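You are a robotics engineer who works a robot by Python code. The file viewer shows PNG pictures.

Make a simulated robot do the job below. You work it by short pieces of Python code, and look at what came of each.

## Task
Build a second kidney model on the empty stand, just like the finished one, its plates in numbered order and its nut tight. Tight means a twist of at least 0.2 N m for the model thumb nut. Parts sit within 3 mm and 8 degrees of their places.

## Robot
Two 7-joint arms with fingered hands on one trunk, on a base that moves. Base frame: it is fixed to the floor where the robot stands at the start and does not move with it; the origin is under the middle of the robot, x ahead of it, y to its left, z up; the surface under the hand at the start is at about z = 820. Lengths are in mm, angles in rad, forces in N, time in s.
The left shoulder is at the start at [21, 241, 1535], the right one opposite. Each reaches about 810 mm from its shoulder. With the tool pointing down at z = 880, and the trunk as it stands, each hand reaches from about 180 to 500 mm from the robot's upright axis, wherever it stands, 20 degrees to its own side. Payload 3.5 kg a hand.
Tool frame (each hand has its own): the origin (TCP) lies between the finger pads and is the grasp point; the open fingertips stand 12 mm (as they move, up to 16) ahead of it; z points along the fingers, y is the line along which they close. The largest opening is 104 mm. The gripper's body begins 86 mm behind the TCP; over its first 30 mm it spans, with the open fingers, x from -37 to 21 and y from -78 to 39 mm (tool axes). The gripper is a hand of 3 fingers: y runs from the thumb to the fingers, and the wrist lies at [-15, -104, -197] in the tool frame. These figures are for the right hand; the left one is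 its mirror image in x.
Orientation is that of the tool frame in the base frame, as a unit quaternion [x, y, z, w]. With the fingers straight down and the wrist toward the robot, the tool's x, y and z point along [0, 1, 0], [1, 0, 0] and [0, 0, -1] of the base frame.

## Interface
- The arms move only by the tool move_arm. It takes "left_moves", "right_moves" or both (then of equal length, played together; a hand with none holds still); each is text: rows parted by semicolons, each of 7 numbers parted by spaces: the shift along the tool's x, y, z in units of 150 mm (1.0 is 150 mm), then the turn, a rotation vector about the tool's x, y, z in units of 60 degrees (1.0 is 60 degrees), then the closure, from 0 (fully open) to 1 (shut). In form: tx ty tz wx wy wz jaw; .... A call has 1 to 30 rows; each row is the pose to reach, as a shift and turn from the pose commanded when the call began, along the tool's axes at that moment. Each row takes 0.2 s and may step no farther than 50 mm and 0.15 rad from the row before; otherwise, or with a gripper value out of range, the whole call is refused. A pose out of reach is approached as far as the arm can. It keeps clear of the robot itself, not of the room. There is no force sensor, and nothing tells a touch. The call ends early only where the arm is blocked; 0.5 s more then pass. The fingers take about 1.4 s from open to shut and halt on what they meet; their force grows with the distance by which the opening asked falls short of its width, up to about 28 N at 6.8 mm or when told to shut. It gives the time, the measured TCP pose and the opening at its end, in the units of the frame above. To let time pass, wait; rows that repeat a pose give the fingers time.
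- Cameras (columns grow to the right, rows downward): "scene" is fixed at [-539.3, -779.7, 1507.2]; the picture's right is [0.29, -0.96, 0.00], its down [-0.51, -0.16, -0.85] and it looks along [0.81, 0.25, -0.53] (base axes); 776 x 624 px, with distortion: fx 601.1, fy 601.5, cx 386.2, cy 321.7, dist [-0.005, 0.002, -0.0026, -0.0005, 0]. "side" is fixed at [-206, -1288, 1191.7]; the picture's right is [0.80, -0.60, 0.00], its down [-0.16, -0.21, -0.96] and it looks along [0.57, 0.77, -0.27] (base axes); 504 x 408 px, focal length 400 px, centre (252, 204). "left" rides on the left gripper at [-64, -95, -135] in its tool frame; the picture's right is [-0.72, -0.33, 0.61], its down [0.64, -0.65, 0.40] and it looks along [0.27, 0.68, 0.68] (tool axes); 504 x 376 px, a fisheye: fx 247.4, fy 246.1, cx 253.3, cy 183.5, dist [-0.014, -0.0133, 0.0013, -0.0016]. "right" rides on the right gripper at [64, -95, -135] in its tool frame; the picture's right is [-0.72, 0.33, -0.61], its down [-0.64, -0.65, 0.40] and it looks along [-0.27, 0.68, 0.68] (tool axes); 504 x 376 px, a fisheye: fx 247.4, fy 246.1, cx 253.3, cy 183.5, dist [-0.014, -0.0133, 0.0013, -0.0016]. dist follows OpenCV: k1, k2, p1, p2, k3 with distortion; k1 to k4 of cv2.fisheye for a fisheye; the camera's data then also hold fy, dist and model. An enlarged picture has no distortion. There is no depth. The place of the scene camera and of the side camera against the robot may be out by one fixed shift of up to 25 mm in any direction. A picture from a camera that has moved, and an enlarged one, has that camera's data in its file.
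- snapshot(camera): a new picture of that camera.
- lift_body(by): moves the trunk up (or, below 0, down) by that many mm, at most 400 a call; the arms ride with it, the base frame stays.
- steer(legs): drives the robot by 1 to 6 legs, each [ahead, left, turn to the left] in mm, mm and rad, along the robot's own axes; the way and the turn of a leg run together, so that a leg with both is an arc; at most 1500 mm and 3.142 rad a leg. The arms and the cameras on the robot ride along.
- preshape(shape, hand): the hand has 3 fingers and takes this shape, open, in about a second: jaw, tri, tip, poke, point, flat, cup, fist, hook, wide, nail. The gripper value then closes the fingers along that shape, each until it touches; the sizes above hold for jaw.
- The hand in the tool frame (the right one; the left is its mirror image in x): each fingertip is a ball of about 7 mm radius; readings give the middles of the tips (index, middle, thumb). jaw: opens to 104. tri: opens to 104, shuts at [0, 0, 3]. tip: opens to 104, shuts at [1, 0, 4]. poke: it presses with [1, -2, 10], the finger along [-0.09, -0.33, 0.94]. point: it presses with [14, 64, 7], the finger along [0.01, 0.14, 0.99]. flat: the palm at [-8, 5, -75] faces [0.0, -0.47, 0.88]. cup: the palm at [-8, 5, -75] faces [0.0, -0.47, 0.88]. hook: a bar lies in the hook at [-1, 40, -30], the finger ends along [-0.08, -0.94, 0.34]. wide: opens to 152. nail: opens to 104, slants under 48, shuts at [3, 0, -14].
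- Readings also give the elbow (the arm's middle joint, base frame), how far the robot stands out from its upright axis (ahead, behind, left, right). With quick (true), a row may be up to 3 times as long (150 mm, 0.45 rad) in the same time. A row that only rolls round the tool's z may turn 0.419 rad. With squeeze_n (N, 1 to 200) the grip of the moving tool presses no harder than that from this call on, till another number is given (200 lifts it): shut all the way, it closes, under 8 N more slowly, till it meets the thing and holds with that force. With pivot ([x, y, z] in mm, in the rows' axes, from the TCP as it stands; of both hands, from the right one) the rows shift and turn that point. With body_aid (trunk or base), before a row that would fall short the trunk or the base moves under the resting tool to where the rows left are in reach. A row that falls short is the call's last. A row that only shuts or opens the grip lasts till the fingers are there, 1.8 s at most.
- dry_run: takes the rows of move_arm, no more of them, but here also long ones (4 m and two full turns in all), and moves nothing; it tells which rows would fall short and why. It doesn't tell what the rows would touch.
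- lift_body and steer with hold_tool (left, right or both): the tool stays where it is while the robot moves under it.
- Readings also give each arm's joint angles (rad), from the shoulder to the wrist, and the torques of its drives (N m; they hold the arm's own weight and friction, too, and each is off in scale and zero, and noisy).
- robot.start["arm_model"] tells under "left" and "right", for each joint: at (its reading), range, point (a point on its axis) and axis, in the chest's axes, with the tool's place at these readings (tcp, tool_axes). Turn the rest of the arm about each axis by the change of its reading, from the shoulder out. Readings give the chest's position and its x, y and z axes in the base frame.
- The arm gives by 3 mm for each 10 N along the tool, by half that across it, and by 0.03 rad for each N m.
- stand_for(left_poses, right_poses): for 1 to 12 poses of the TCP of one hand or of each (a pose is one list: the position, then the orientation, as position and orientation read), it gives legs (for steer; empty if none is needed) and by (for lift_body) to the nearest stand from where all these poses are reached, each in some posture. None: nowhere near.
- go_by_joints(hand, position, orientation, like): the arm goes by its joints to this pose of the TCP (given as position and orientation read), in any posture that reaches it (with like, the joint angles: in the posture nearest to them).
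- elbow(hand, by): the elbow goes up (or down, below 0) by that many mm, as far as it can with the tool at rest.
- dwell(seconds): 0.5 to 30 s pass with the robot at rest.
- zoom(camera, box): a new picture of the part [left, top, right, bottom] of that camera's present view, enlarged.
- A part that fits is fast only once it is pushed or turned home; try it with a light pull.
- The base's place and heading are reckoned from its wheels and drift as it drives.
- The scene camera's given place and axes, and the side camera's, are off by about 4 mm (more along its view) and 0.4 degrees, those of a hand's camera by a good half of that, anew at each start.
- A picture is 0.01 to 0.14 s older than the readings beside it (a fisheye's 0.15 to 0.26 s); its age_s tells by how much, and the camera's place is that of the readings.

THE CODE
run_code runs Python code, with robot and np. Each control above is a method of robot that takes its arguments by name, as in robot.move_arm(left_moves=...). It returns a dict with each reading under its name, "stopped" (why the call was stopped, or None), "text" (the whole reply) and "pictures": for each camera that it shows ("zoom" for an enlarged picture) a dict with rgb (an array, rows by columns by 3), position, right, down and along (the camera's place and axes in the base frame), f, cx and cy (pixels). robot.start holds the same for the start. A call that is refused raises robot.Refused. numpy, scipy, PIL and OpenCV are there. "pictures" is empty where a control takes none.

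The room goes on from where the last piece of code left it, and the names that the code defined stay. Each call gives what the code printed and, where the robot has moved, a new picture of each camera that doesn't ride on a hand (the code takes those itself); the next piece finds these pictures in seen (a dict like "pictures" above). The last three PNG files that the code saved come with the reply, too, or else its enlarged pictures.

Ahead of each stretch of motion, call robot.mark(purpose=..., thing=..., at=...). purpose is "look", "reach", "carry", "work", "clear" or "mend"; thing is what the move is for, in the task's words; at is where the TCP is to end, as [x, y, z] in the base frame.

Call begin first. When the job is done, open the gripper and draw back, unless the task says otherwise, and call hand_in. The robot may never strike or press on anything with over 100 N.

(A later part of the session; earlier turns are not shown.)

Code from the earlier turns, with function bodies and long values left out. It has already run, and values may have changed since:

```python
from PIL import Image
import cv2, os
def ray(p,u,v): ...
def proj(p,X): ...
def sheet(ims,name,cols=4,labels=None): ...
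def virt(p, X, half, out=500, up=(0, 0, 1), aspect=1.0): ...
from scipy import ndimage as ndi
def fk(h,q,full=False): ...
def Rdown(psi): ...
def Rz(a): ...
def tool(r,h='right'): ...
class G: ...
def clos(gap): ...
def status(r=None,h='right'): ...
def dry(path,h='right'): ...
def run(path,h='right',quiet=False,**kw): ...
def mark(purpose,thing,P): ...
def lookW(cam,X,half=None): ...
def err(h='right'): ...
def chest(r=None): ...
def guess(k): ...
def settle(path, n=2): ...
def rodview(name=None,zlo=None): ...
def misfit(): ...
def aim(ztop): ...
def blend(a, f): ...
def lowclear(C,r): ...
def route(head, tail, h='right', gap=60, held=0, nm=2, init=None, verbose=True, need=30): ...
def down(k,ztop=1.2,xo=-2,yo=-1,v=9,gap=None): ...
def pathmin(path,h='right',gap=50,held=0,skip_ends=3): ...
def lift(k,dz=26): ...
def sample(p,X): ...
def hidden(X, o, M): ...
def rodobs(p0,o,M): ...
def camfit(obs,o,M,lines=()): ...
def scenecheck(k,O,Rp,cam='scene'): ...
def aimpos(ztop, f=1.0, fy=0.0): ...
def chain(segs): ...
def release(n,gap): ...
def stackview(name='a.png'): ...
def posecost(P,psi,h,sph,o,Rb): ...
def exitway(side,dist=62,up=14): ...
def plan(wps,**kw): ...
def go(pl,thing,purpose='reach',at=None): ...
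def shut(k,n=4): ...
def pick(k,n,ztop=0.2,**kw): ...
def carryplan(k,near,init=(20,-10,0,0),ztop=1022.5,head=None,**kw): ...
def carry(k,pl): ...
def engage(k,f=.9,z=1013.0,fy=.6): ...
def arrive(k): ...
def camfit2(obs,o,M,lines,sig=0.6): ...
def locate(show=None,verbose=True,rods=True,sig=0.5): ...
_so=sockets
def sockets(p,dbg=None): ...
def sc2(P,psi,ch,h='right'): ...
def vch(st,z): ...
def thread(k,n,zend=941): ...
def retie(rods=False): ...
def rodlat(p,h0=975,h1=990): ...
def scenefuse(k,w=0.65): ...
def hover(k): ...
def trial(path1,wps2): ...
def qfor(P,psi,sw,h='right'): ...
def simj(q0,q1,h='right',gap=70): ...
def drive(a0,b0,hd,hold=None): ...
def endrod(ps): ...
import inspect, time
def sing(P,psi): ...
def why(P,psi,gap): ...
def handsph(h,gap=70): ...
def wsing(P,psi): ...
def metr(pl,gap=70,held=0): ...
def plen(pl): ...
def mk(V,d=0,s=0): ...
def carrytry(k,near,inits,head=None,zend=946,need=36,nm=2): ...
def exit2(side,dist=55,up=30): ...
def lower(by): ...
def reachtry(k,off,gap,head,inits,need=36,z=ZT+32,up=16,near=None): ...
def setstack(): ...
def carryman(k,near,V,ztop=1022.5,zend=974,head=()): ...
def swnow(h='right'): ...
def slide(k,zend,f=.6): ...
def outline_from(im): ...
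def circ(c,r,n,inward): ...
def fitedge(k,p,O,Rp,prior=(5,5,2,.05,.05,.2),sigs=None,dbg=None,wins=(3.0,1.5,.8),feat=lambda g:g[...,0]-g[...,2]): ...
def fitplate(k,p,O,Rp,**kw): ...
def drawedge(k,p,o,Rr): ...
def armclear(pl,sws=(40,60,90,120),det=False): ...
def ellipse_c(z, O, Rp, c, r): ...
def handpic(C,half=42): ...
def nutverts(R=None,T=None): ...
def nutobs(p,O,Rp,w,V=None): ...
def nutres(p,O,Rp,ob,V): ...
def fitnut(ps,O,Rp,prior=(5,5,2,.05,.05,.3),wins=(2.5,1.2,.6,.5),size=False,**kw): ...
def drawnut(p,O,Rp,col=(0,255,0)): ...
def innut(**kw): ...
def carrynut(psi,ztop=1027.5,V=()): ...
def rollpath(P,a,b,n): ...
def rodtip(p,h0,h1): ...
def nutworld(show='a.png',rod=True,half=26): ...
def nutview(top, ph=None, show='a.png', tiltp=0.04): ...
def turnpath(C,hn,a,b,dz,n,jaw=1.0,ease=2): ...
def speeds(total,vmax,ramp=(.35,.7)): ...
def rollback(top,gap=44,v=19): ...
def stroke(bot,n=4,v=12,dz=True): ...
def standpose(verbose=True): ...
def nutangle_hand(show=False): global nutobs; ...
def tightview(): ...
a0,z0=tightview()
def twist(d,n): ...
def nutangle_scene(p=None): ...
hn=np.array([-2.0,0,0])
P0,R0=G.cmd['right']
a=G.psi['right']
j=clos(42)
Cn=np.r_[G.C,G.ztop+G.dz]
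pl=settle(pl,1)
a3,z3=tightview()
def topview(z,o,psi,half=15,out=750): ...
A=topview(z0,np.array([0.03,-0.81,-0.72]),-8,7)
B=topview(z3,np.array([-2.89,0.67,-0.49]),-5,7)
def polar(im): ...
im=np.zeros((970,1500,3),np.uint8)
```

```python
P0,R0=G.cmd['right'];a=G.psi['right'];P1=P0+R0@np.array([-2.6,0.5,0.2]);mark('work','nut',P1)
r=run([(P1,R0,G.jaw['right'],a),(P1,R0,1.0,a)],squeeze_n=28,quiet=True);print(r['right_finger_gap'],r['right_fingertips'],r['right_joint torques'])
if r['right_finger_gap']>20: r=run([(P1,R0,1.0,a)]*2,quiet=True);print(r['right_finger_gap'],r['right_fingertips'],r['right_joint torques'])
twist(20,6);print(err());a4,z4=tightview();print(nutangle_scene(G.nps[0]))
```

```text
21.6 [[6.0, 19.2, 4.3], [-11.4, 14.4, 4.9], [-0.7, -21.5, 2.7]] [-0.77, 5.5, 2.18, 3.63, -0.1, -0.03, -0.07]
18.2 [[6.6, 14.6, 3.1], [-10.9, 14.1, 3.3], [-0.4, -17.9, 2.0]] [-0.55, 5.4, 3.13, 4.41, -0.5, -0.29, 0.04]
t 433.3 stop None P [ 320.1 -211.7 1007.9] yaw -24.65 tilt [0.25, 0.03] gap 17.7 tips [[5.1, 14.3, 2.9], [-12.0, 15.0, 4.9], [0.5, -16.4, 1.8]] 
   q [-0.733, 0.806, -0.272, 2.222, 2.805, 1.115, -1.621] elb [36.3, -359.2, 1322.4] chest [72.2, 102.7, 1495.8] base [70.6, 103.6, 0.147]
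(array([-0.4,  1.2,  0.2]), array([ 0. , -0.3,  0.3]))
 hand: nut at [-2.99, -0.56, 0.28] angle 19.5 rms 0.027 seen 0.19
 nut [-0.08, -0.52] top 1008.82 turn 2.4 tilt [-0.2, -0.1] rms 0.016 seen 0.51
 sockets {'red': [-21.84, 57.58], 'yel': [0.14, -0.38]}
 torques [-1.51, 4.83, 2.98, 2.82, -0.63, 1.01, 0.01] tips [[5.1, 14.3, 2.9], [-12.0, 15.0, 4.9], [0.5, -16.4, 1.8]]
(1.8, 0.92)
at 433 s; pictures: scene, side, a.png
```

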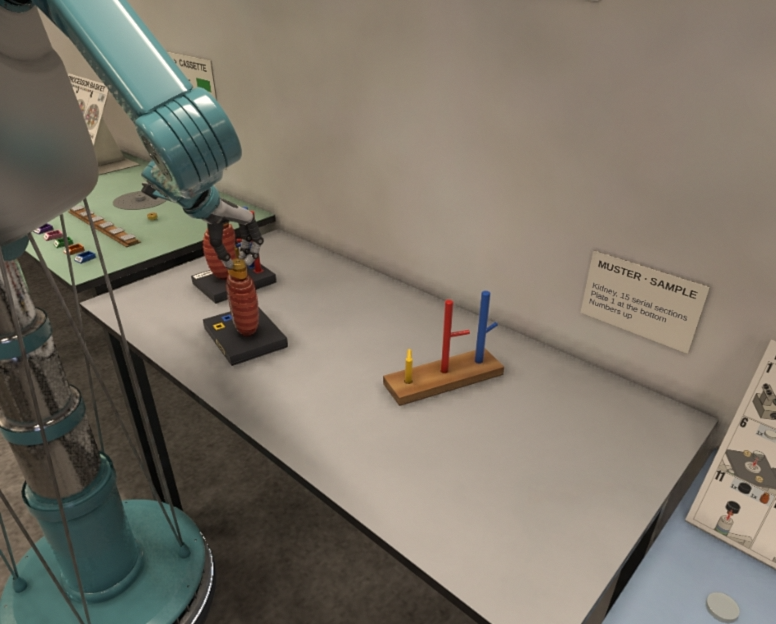

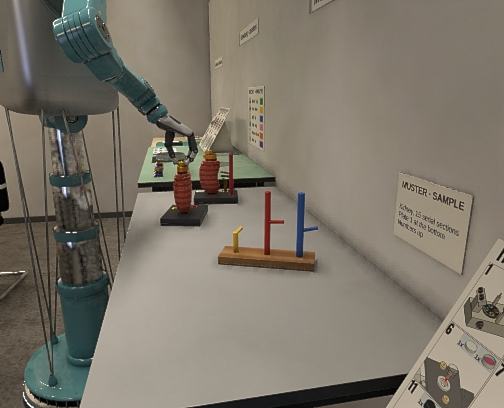

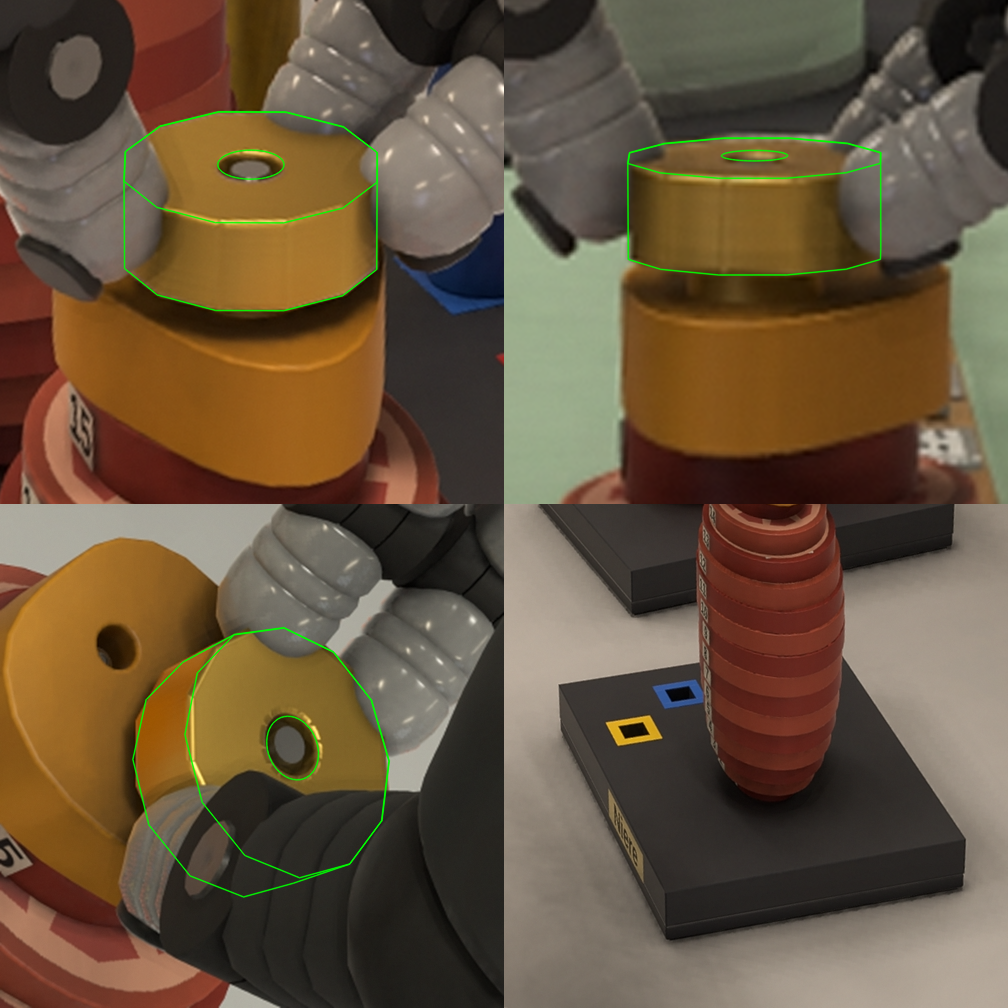

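```python
def pattern(z,psi,o=None):
    # turn of the nut from the irregular facets round its hole, against the picture z0
    if o is None:
        g=z['rgb'].astype(float);m=(abs(g[...,0]-g[...,2])<28)&(g[...,1]>55);lab,n=ndi.label(ndi.binary_opening(m,iterations=3));u0=proj(z,np.array([-1.,-1,0]));best=None
        for i in range(1,n+1):
            yy,xx=np.nonzero(lab==i)
            if 600<len(xx)<2200:
                d=np.hypot(xx.mean()-u0[0],yy.mean()-u0[1])
                if best is None or d<best[0]: best=(d,xx.mean(),yy.mean())
        c,d=ray(z,best[1],best[2]);o=c+d*(0.3-c[2])/d[2]-[0,0,.75]
    return topview(z,o,psi,7)
twist(20,6);print(err());a5,z5=tightview();print(nutangle_scene(G.nps[0]))
ims=[A,B,pattern(z4,-25),pattern(z5,-45)];im=np.zeros((375+440,1500,3),np.uint8)
for i,x in enumerate(ims): im[:375,i*375:i*375+375]=cv2.resize(x,(375,375),interpolation=cv2.INTER_AREA);im[380+i*108:480+i*108,:1440]=polar(x)
Image.fromarray(np.clip(im*1.25,0,255).astype(np.uint8)).save('b.png')
```

```text
t 434.9 stop None P [ 323.3 -211.  1008.1] yaw -44.21 tilt [0.42, 0.18] gap 16.9 tips [[6.6, 12.6, 2.6], [-13.1, 14.4, 4.8], [-4.4, -16.6, 2.0]] 
   q [-0.648, 0.599, -0.253, 2.215, 2.772, 1.363, -1.552] elb [22.5, -314.8, 1276.4] chest [72.7, 103.0, 1496.0] base [70.6, 103.7, 0.147]
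(array([2.8, 1.9, 0.4]), array([ 0.2, -0.4,  0.8]))
 hand: nut at [-0.08, 1.0, 0.32] angle 3.3 rms 0.016 seen 0.11
 nut [-0.08, -0.51] top 1008.78 turn 30.0 tilt [-0.3, -0.2] rms 0.016 seen 0.49
 sockets {'yel': [0.11, -0.43]}
 torques [-2.86, 4.44, 3.57, 2.45, -0.8, 1.98, -0.02] tips [[6.6, 12.6, 2.6], [-13.1, 14.4, 4.8], [-4.4, -16.6, 2.0]]
(27.2, 0.69)
at 435 s; pictures: scene, side, a.png, b.png
```

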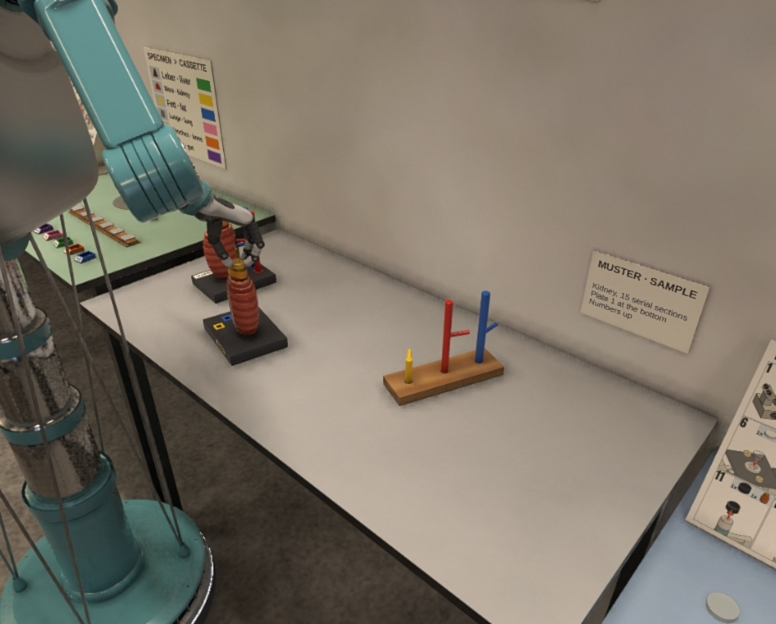

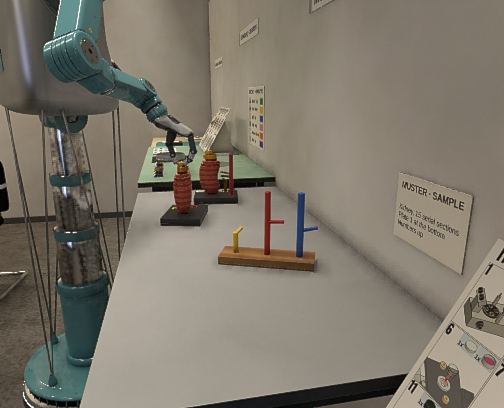

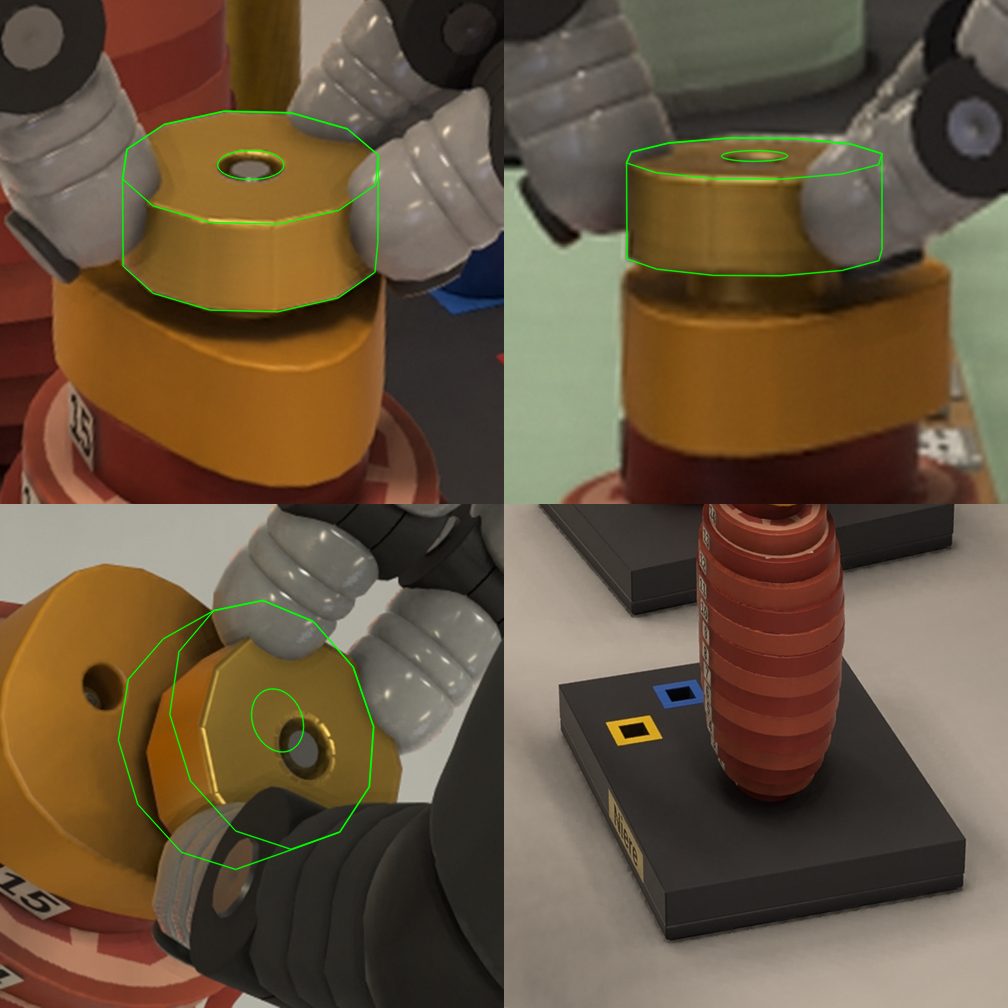

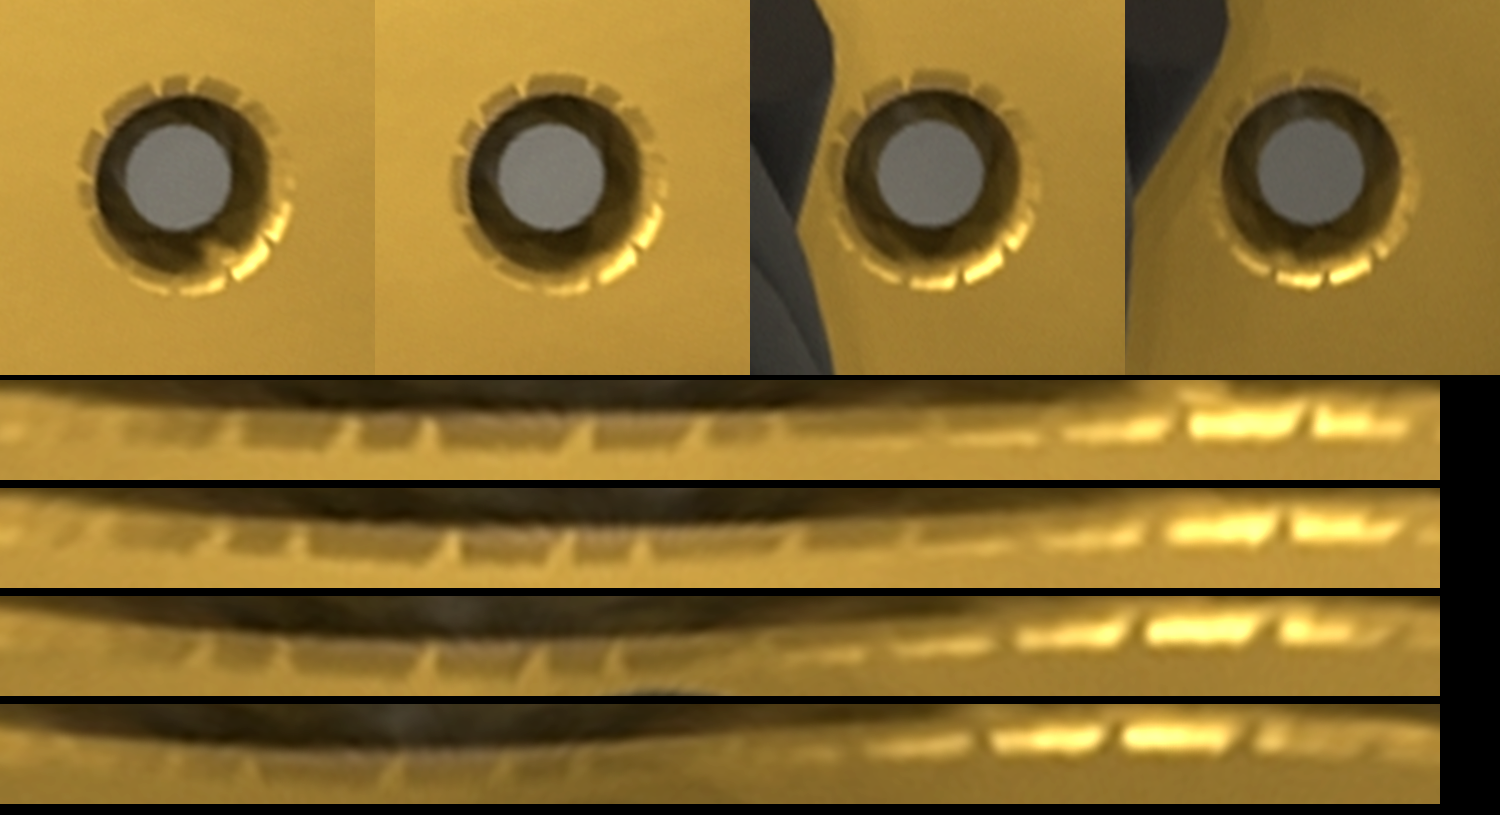

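```python
def torques(n=6):
    out=[]
    for i in range(n):
        r=robot.snapshot(camera='side')
        if 'right_joint torques' in r: out.append(r['right_joint torques'])
        else: print(list(r));break
    return np.array(out)
TL=torques();print(TL);qL=np.array(G.r['right_joint angles']);rL=G.r
def jac(r,X):
    o,Rb=chest(r);T,Rt,pts,axs=fk('right',r['right_joint angles'],True);pts=o+pts@Rb.T;axs=axs@Rb.T
    return np.c_[np.cross(axs,(X-pts)/1000),axs]
Xn=np.r_[G.C,1004.];J=jac(rL,Xn);sg=np.array([.35,.35,.35,.35,.17,.17,.05]);Cv=np.linalg.inv((J/sg[:,None]).T@(J/sg[:,None])+np.diag([0,0,0,1/.3**2,1/.3**2,0]));print(np.sqrt(np.diag(Cv)).round(2).tolist())
```

```text
['stopped', 'text', 'taken', 'pictures']
[]
[1.06, 0.99, 1.45, 0.24, 0.23, 0.14]
at 435 s; pictures: none, as the robot has not moved
```

```python
TL=[G.r['right_joint torques']];PL=[tool(G.r,'right')];full0=robot.snapshot(camera='right')['pictures']['right']
for i in range(3):
    r=robot.dwell(seconds=0.5);TL.append(r['right_joint torques']);PL.append(tool(r,'right'))
print(np.array(TL).round(2).tolist(),r['right_fingertips']);full1=robot.snapshot(camera='right')['pictures']['right'];z6=handpic(np.array([-1,-1,4.]),36)
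P0,R0=G.cmd['right'];mark('clear','nut',P0);r=run([(P0,R0,clos(40),G.psi['right'])],quiet=True);TF=[r['right_joint torques']]
for i in range(3):
    r=robot.dwell(seconds=0.5);TF.append(r['right_joint torques'])
G.r=r;print(np.array(TF).round(2).tolist());status();print(err());full2=robot.snapshot(camera='right')['pictures']['right']
Wt=np.diag(1/sg);A_=Wt@J;reg=np.diag([0,0,0,1/.3**2,1/.3**2,0])
for t in TL+[np.mean(TL,0)]: print(np.linalg.solve(A_.T@A_+reg,A_.T@Wt@(np.array(t)-np.mean(TF,0))).round(2).tolist())
a7,z7=tightview();print(nutangle_scene(G.nps[0]))
ims=[A,pattern(z5,-45),pattern(z6,-45),pattern(z7,-45)];im=np.zeros((375+440,1500,3),np.uint8)
for i,x in enumerate(ims): im[:375,i*375:i*375+375]=cv2.resize(x,(375,375),interpolation=cv2.INTER_AREA);im[380+i*108:480+i*108,:1440]=polar(x)
Image.fromarray(np.clip(im*1.4,0,255).astype(np.uint8)).save('b.png')
```

```text
[[-2.86, 4.44, 3.57, 2.45, -0.8, 1.98, -0.02], [-3.07, 4.66, 3.65, 2.67, -0.91, 1.59, -0.02], [-2.68, 4.61, 3.44, 2.89, -0.83, 1.49, -0.03], [-2.71, 5.04, 3.37, 2.87, -0.82, 1.43, -0.02]] [[6.9, 13.1, 2.7], [-11.5, 15.8, 4.0], [-1.9, -17.7, 1.9]]
[[-0.52, 3.72, 2.23, 4.58, -0.58, 0.01, -0.05], [-0.83, 3.94, 2.39, 4.66, -0.59, 0.01, -0.07], [-0.8, 3.91, 2.32, 4.46, -0.6, 0.02, -0.06], [-0.86, 3.97, 2.41, 4.39, -0.61, 0.02, -0.06]]
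t 439.4 stop None P [ 319.5 -213.2 1007.6] yaw -44.82 tilt [0.11, 0.04] gap 41.6 tips [[5.8, 28.2, 3.2], [-12.4, 26.7, 4.3], [-0.5, -29.0, 2.5]] 
   q [-0.653, 0.597, -0.25, 2.215, 2.772, 1.372, -1.55] elb [19.2, -316.0, 1277.2] chest [72.1, 102.7, 1495.6] base [70.5, 103.6, 0.147]
(array([-1. , -0.3, -0.1]), array([ 0. , -0.1,  0.2]))
[-3.87, -5.19, 1.05, -0.13, 0.17, -0.5]
[-4.14, -5.58, 0.98, 0.04, -0.09, -0.29]
[-3.53, -4.81, 1.02, 0.01, -0.0, -0.29]
[-3.58, -5.29, 0.9, 0.11, -0.06, -0.23]
[-3.78, -5.22, 0.99, 0.01, 0.0, -0.33]
 hand: nut at [-0.46, -0.14, -0.6] angle 26.6 rms 0.001 seen 0.49
 nut [-0.01, -0.46] top 1008.86 turn 26.1 tilt [-0.2, -0.4] rms 0.015 seen 0.86
 sockets {'yel': [0.06, -0.45]}
 torques [-0.86, 3.97, 2.41, 4.39, -0.61, 0.02, -0.06] tips [[5.8, 28.2, 3.2], [-12.4, 26.7, 4.3], [-0.5, -29.0, 2.5]]
(26.2, 0.59)
at 439 s; pictures: scene, side, a.png, b.png
```

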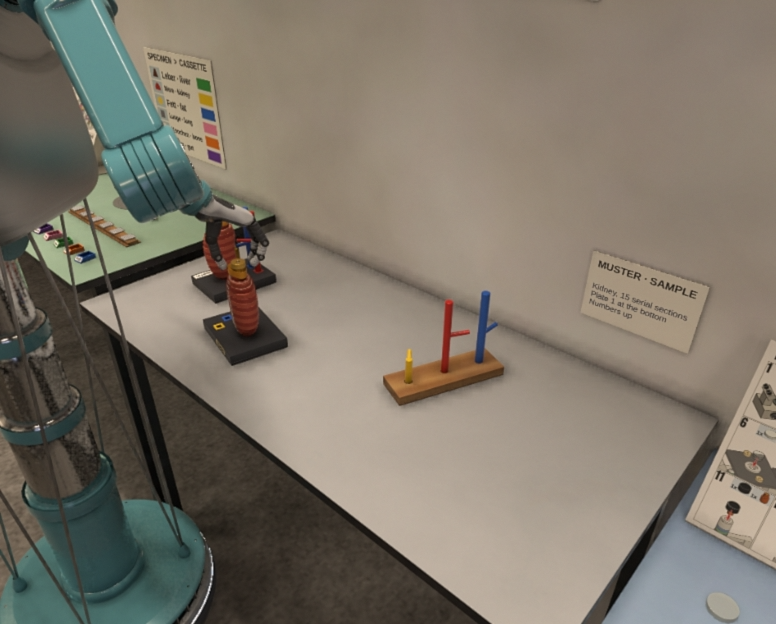

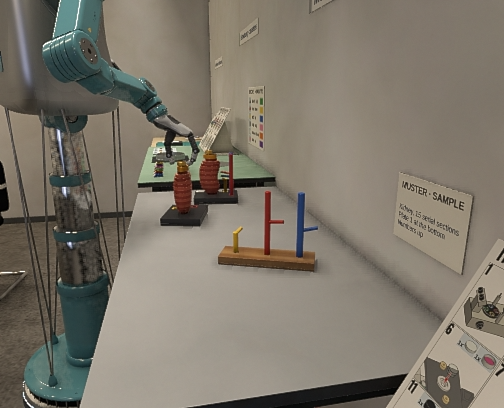

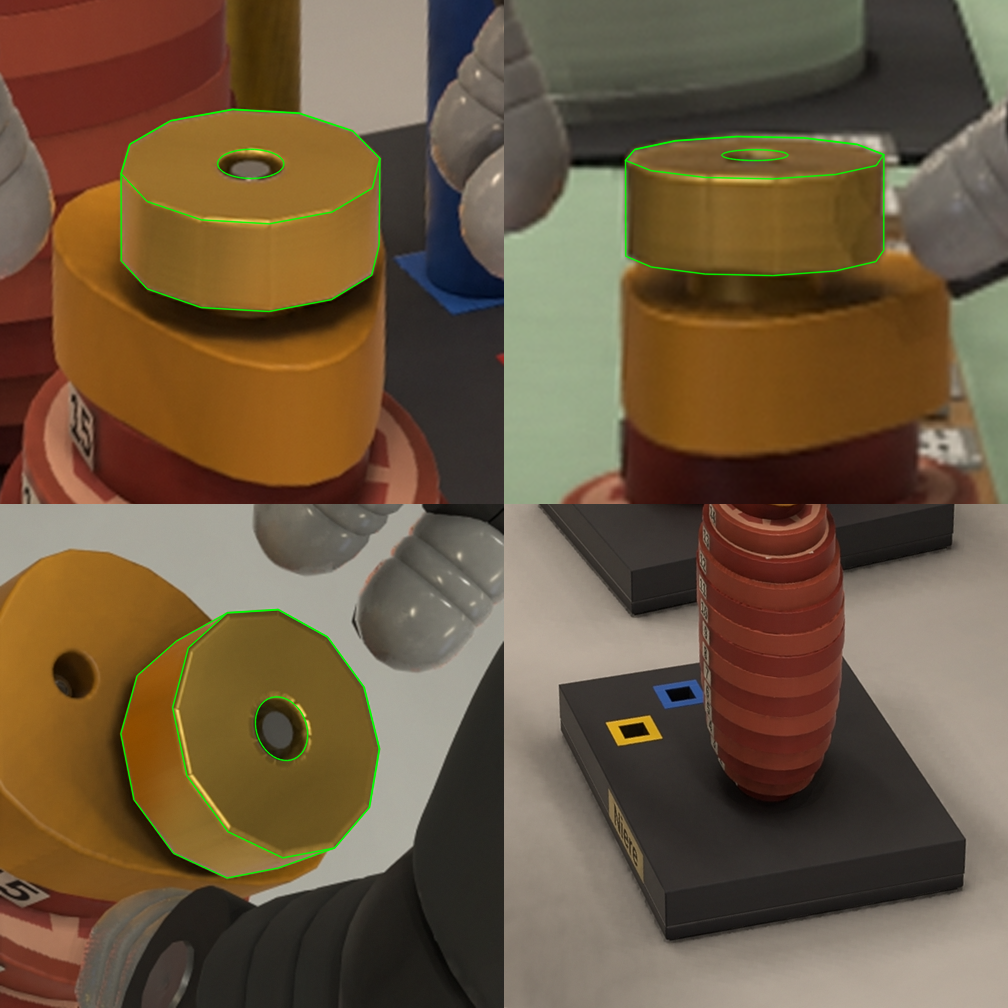

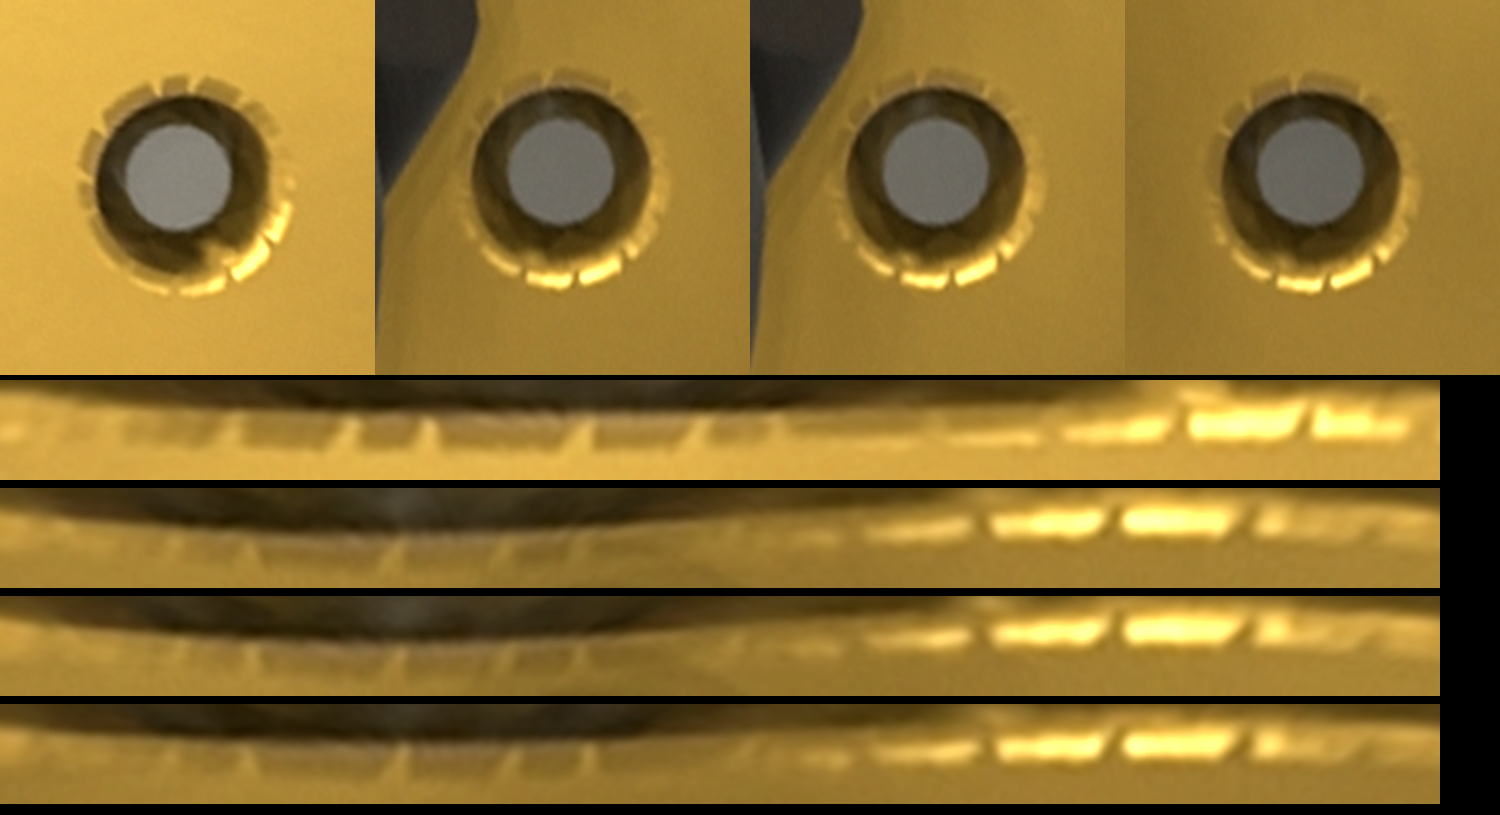

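```python
P0,R0=G.cmd['right'];a=G.psi['right'];P1=P0+R0@np.array([-1.0,0,0.5]);mark('work','nut',P1)
r=run([(P1,R0,G.jaw['right'],a),(P1,R0,1.0,a),(P1,R0,1.0,a)],squeeze_n=200,quiet=True);print(r['right_finger_gap'],r['right_fingertips'],r['right_joint torques'])
pl=[(P1,Rdown(a-45*x),1.0,a-45*x) for x in np.linspace(0,1,11)[1:]];assert dry(pl).startswith('every')
run(pl);print(err());rL=G.r;TL=[G.r['right_joint torques']];a8,z8=tightview();print(nutangle_scene(G.nps[0]))
ims=[A,pattern(z7,-45)]
try: ims.append(pattern(z8,-90))
except Exception as ex: print(ex)
im=np.zeros((375+440,1500,3),np.uint8)
for i,x in enumerate(ims): im[:375,i*375:i*375+375]=cv2.resize(x,(375,375),interpolation=cv2.INTER_AREA);im[380+i*108:480+i*108,:1440]=polar(x)
Image.fromarray(np.clip(im*1.4,0,255).astype(np.uint8)).save('b.png')
```

```text
17.7 [[6.4, 16.5, 3.5], [-10.5, 12.3, 3.7], [-0.2, -17.8, 3.0]] [-1.14, 3.31, 2.1, 4.8, -0.67, -0.17, 0.02]
t 443.7 stop None P [ 318.5 -215.9 1005.3] yaw -89.43 tilt [0.23, -0.23] gap 12.6 tips [[5.0, 14.8, 4.0], [-11.5, 10.3, 3.9], [-7.5, -16.7, 1.3]] 
   q [-0.435, 0.112, -0.065, 2.087, 2.571, 1.775, -1.41] elb [30.2, -177.6, 1212.7] chest [71.7, 102.6, 1495.8] base [70.5, 103.6, 0.146]
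(array([-1.3, -2.3, -1.9]), array([-0.2, -0.2,  0.6]))
 hand: nut at [1.59, -1.39, -1.46] angle 21.7 rms 0.005 seen 0.24
 nut [1.39, -0.81] top 1008.59 turn 9.4 tilt [-0.6, -0.3] rms 0.019 seen 0.17
 sockets {'yel': [0.82, -0.93]}
 torques [2.71, 1.28, 1.26, 5.55, -0.68, -1.59, 0.34] tips [[5.0, 14.8, 4.0], [-11.5, 10.3, 3.9], [-7.5, -16.7, 1.3]]
(4.2, 5.13)
at 444 s; pictures: scene, side, a.png, b.png
```

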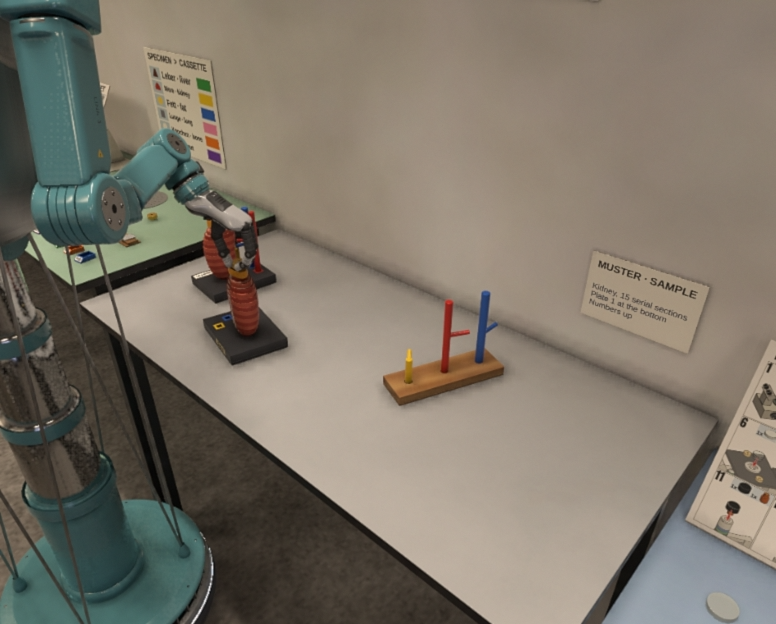

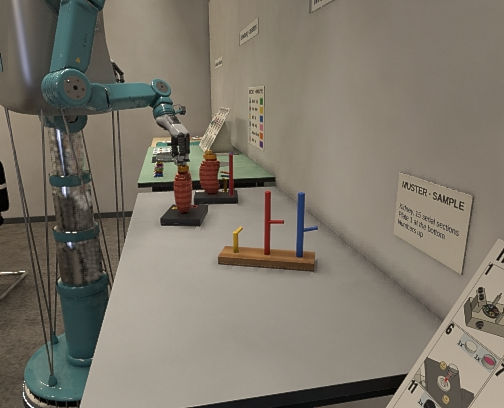

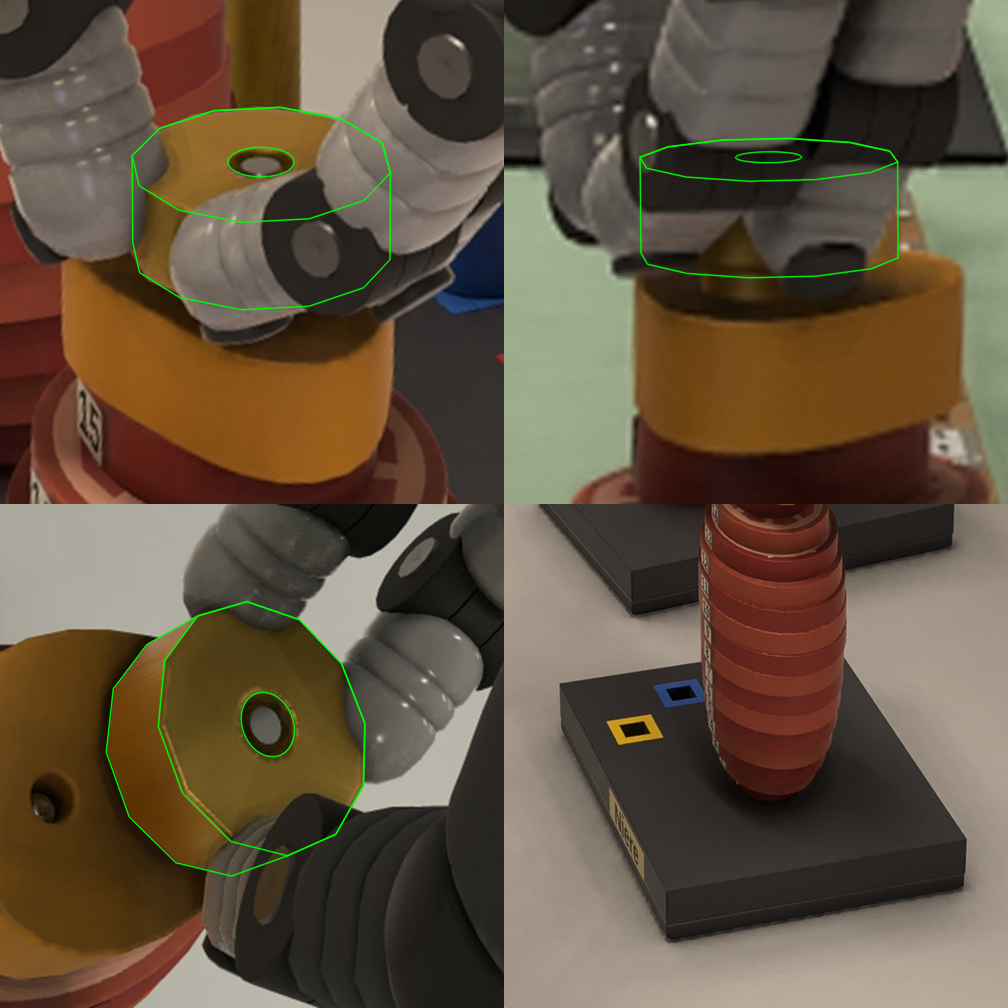

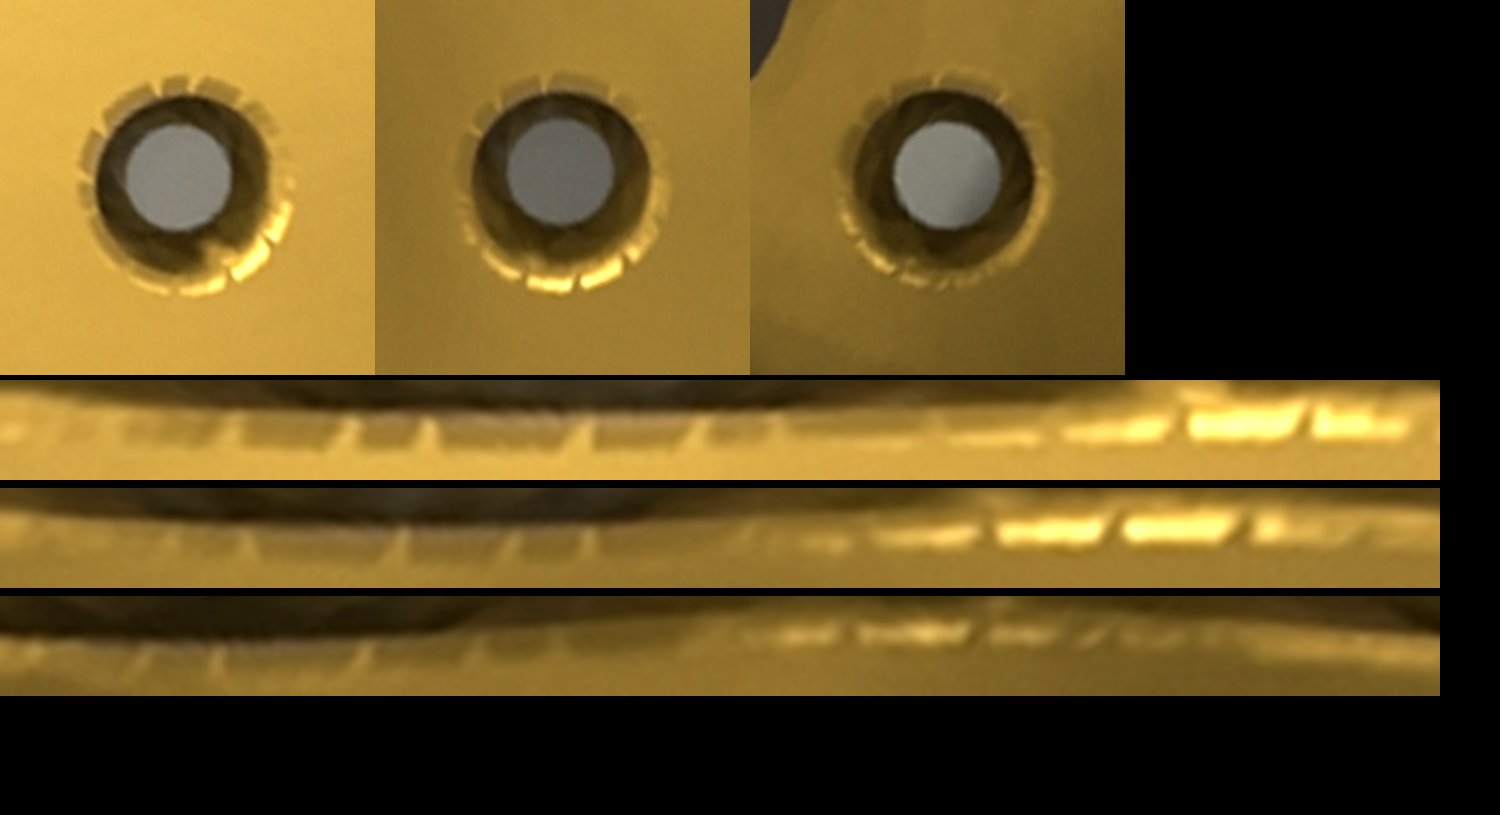

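```python
P0,R0=G.cmd['right'];mark('clear','nut',P0);r=run([(P0,R0,clos(42),G.psi['right'])]*2,quiet=True);TF=[r['right_joint torques']];status();print(TF)
J=jac(rL,Xn);A_=Wt@J;print(np.linalg.solve(A_.T@A_+reg,A_.T@Wt@(np.array(TL[0])-np.mean(TF,0))).round(2).tolist())
G.nxy=G.rod[:2]+[.6,-.6];a9,z9=tightview();print(nutangle_scene(G.nps[0]))
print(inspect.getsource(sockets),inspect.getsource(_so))
```

```text
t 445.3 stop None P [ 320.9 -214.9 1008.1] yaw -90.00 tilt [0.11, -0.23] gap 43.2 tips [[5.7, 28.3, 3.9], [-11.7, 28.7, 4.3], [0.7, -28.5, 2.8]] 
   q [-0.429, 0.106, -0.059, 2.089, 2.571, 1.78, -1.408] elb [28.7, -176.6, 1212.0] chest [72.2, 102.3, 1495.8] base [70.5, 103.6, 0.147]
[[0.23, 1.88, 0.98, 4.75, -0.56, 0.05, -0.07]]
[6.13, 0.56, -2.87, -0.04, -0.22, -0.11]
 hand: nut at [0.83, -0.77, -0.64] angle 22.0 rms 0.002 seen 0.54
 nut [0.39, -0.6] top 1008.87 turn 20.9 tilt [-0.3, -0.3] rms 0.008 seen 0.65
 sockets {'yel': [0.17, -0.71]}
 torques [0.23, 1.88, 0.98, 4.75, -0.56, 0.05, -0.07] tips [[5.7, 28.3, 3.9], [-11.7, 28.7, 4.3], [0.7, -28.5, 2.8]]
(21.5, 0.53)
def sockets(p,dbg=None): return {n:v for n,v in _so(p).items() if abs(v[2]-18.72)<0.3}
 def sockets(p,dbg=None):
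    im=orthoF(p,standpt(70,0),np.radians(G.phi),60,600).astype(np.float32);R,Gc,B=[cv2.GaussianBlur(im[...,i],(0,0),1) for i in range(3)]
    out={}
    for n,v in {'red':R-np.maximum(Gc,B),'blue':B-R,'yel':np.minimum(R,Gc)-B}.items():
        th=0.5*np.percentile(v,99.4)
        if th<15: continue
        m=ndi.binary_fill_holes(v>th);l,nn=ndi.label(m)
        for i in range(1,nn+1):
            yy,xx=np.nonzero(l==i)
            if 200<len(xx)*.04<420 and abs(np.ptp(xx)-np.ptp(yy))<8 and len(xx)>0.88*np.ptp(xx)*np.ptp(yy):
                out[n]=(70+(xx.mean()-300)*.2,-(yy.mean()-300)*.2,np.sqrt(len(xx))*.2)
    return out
at 445 s; pictures: scene, side, a.png
```

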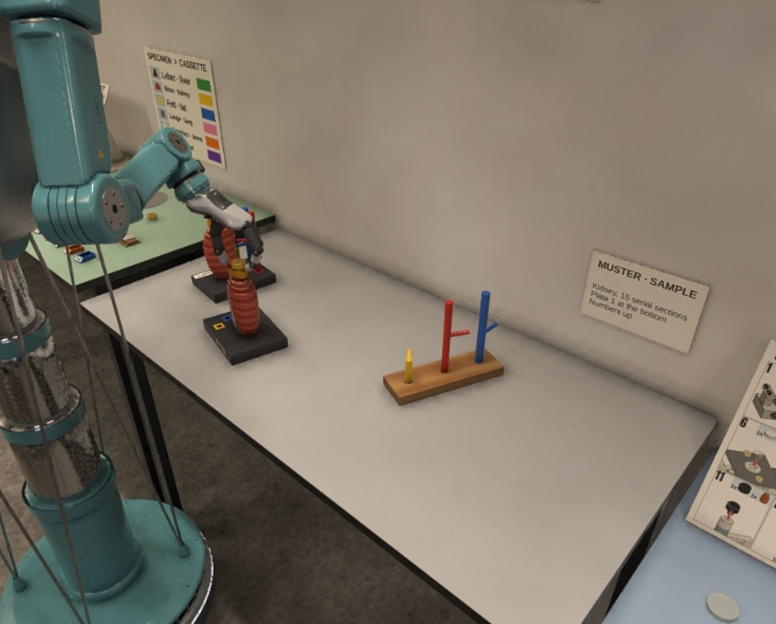

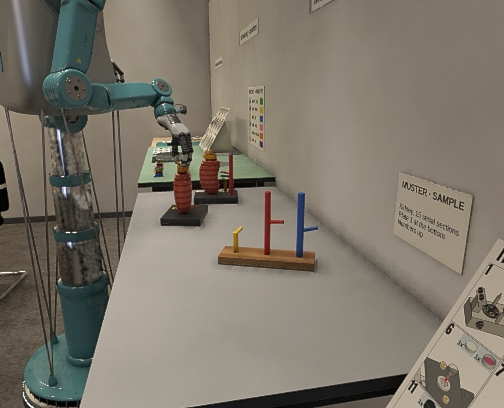

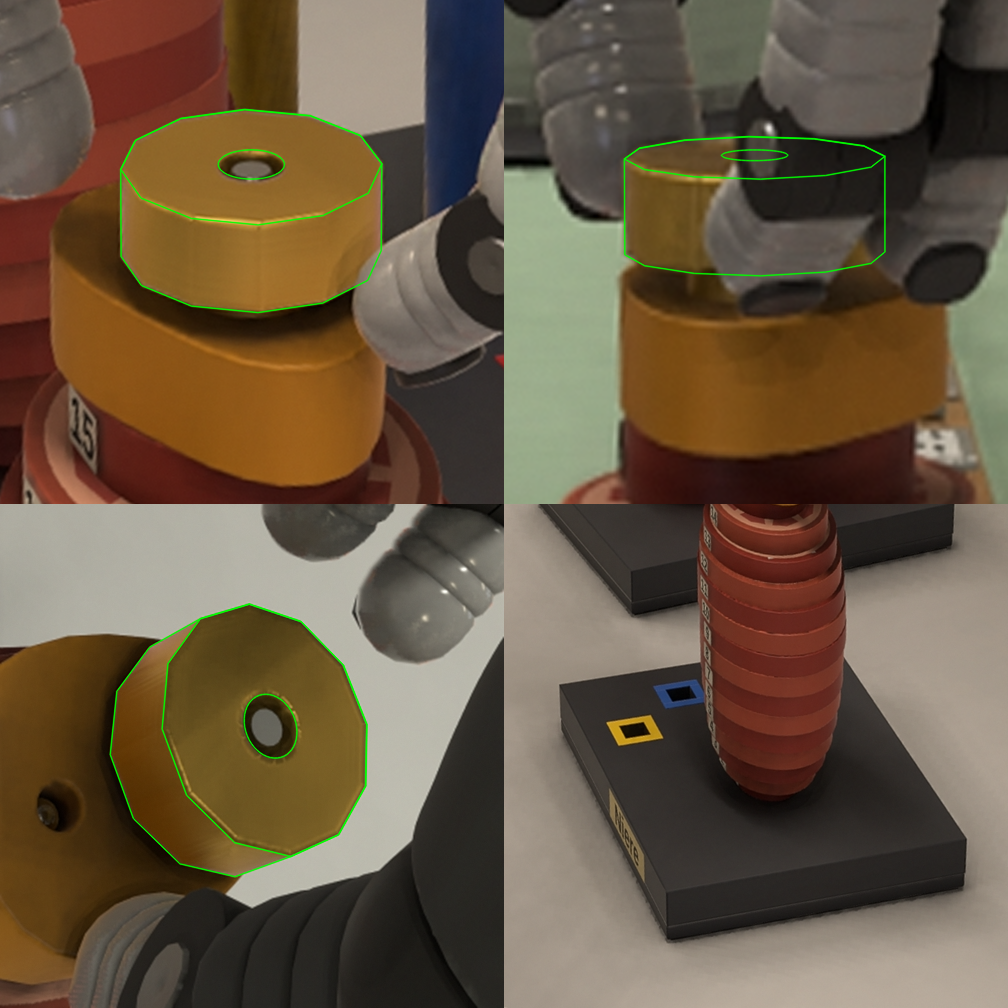

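```python
VP={'red':np.array([328.5,-622.2,992.]),'blue':np.array([379,-677.4,992.]),'yel':np.array([277.4,-567.2,892.])}
ims=[];VV={}
for c in ('scene','side','right'):
    X=np.array([277.4,-567.2,872]);p=lookW(c,X,36);VV['yel',c]=p;ims.append(virt(p,X,45,out=504)['rgb'])
X=np.array([578,-50,875.])
for c in ('scene','side','left'):
    p=lookW(c,X,40);VV['syel',c]=p;ims.append(virt(p,X,55,out=504)['rgb'] if p is not None else np.zeros((504,504,3),np.uint8))
sheet(ims,'a.png',3)
ims=[];X=np.array([350,-650,915.])
for c in ('scene','side','right'):
    p=lookW(c,X,80);VV['rb',c]=p;ims.append(virt(p,X,100,out=504)['rgb'])
sheet(ims,'b.png',3)
```

```text
at 445 s; pictures: a.png, b.png
```

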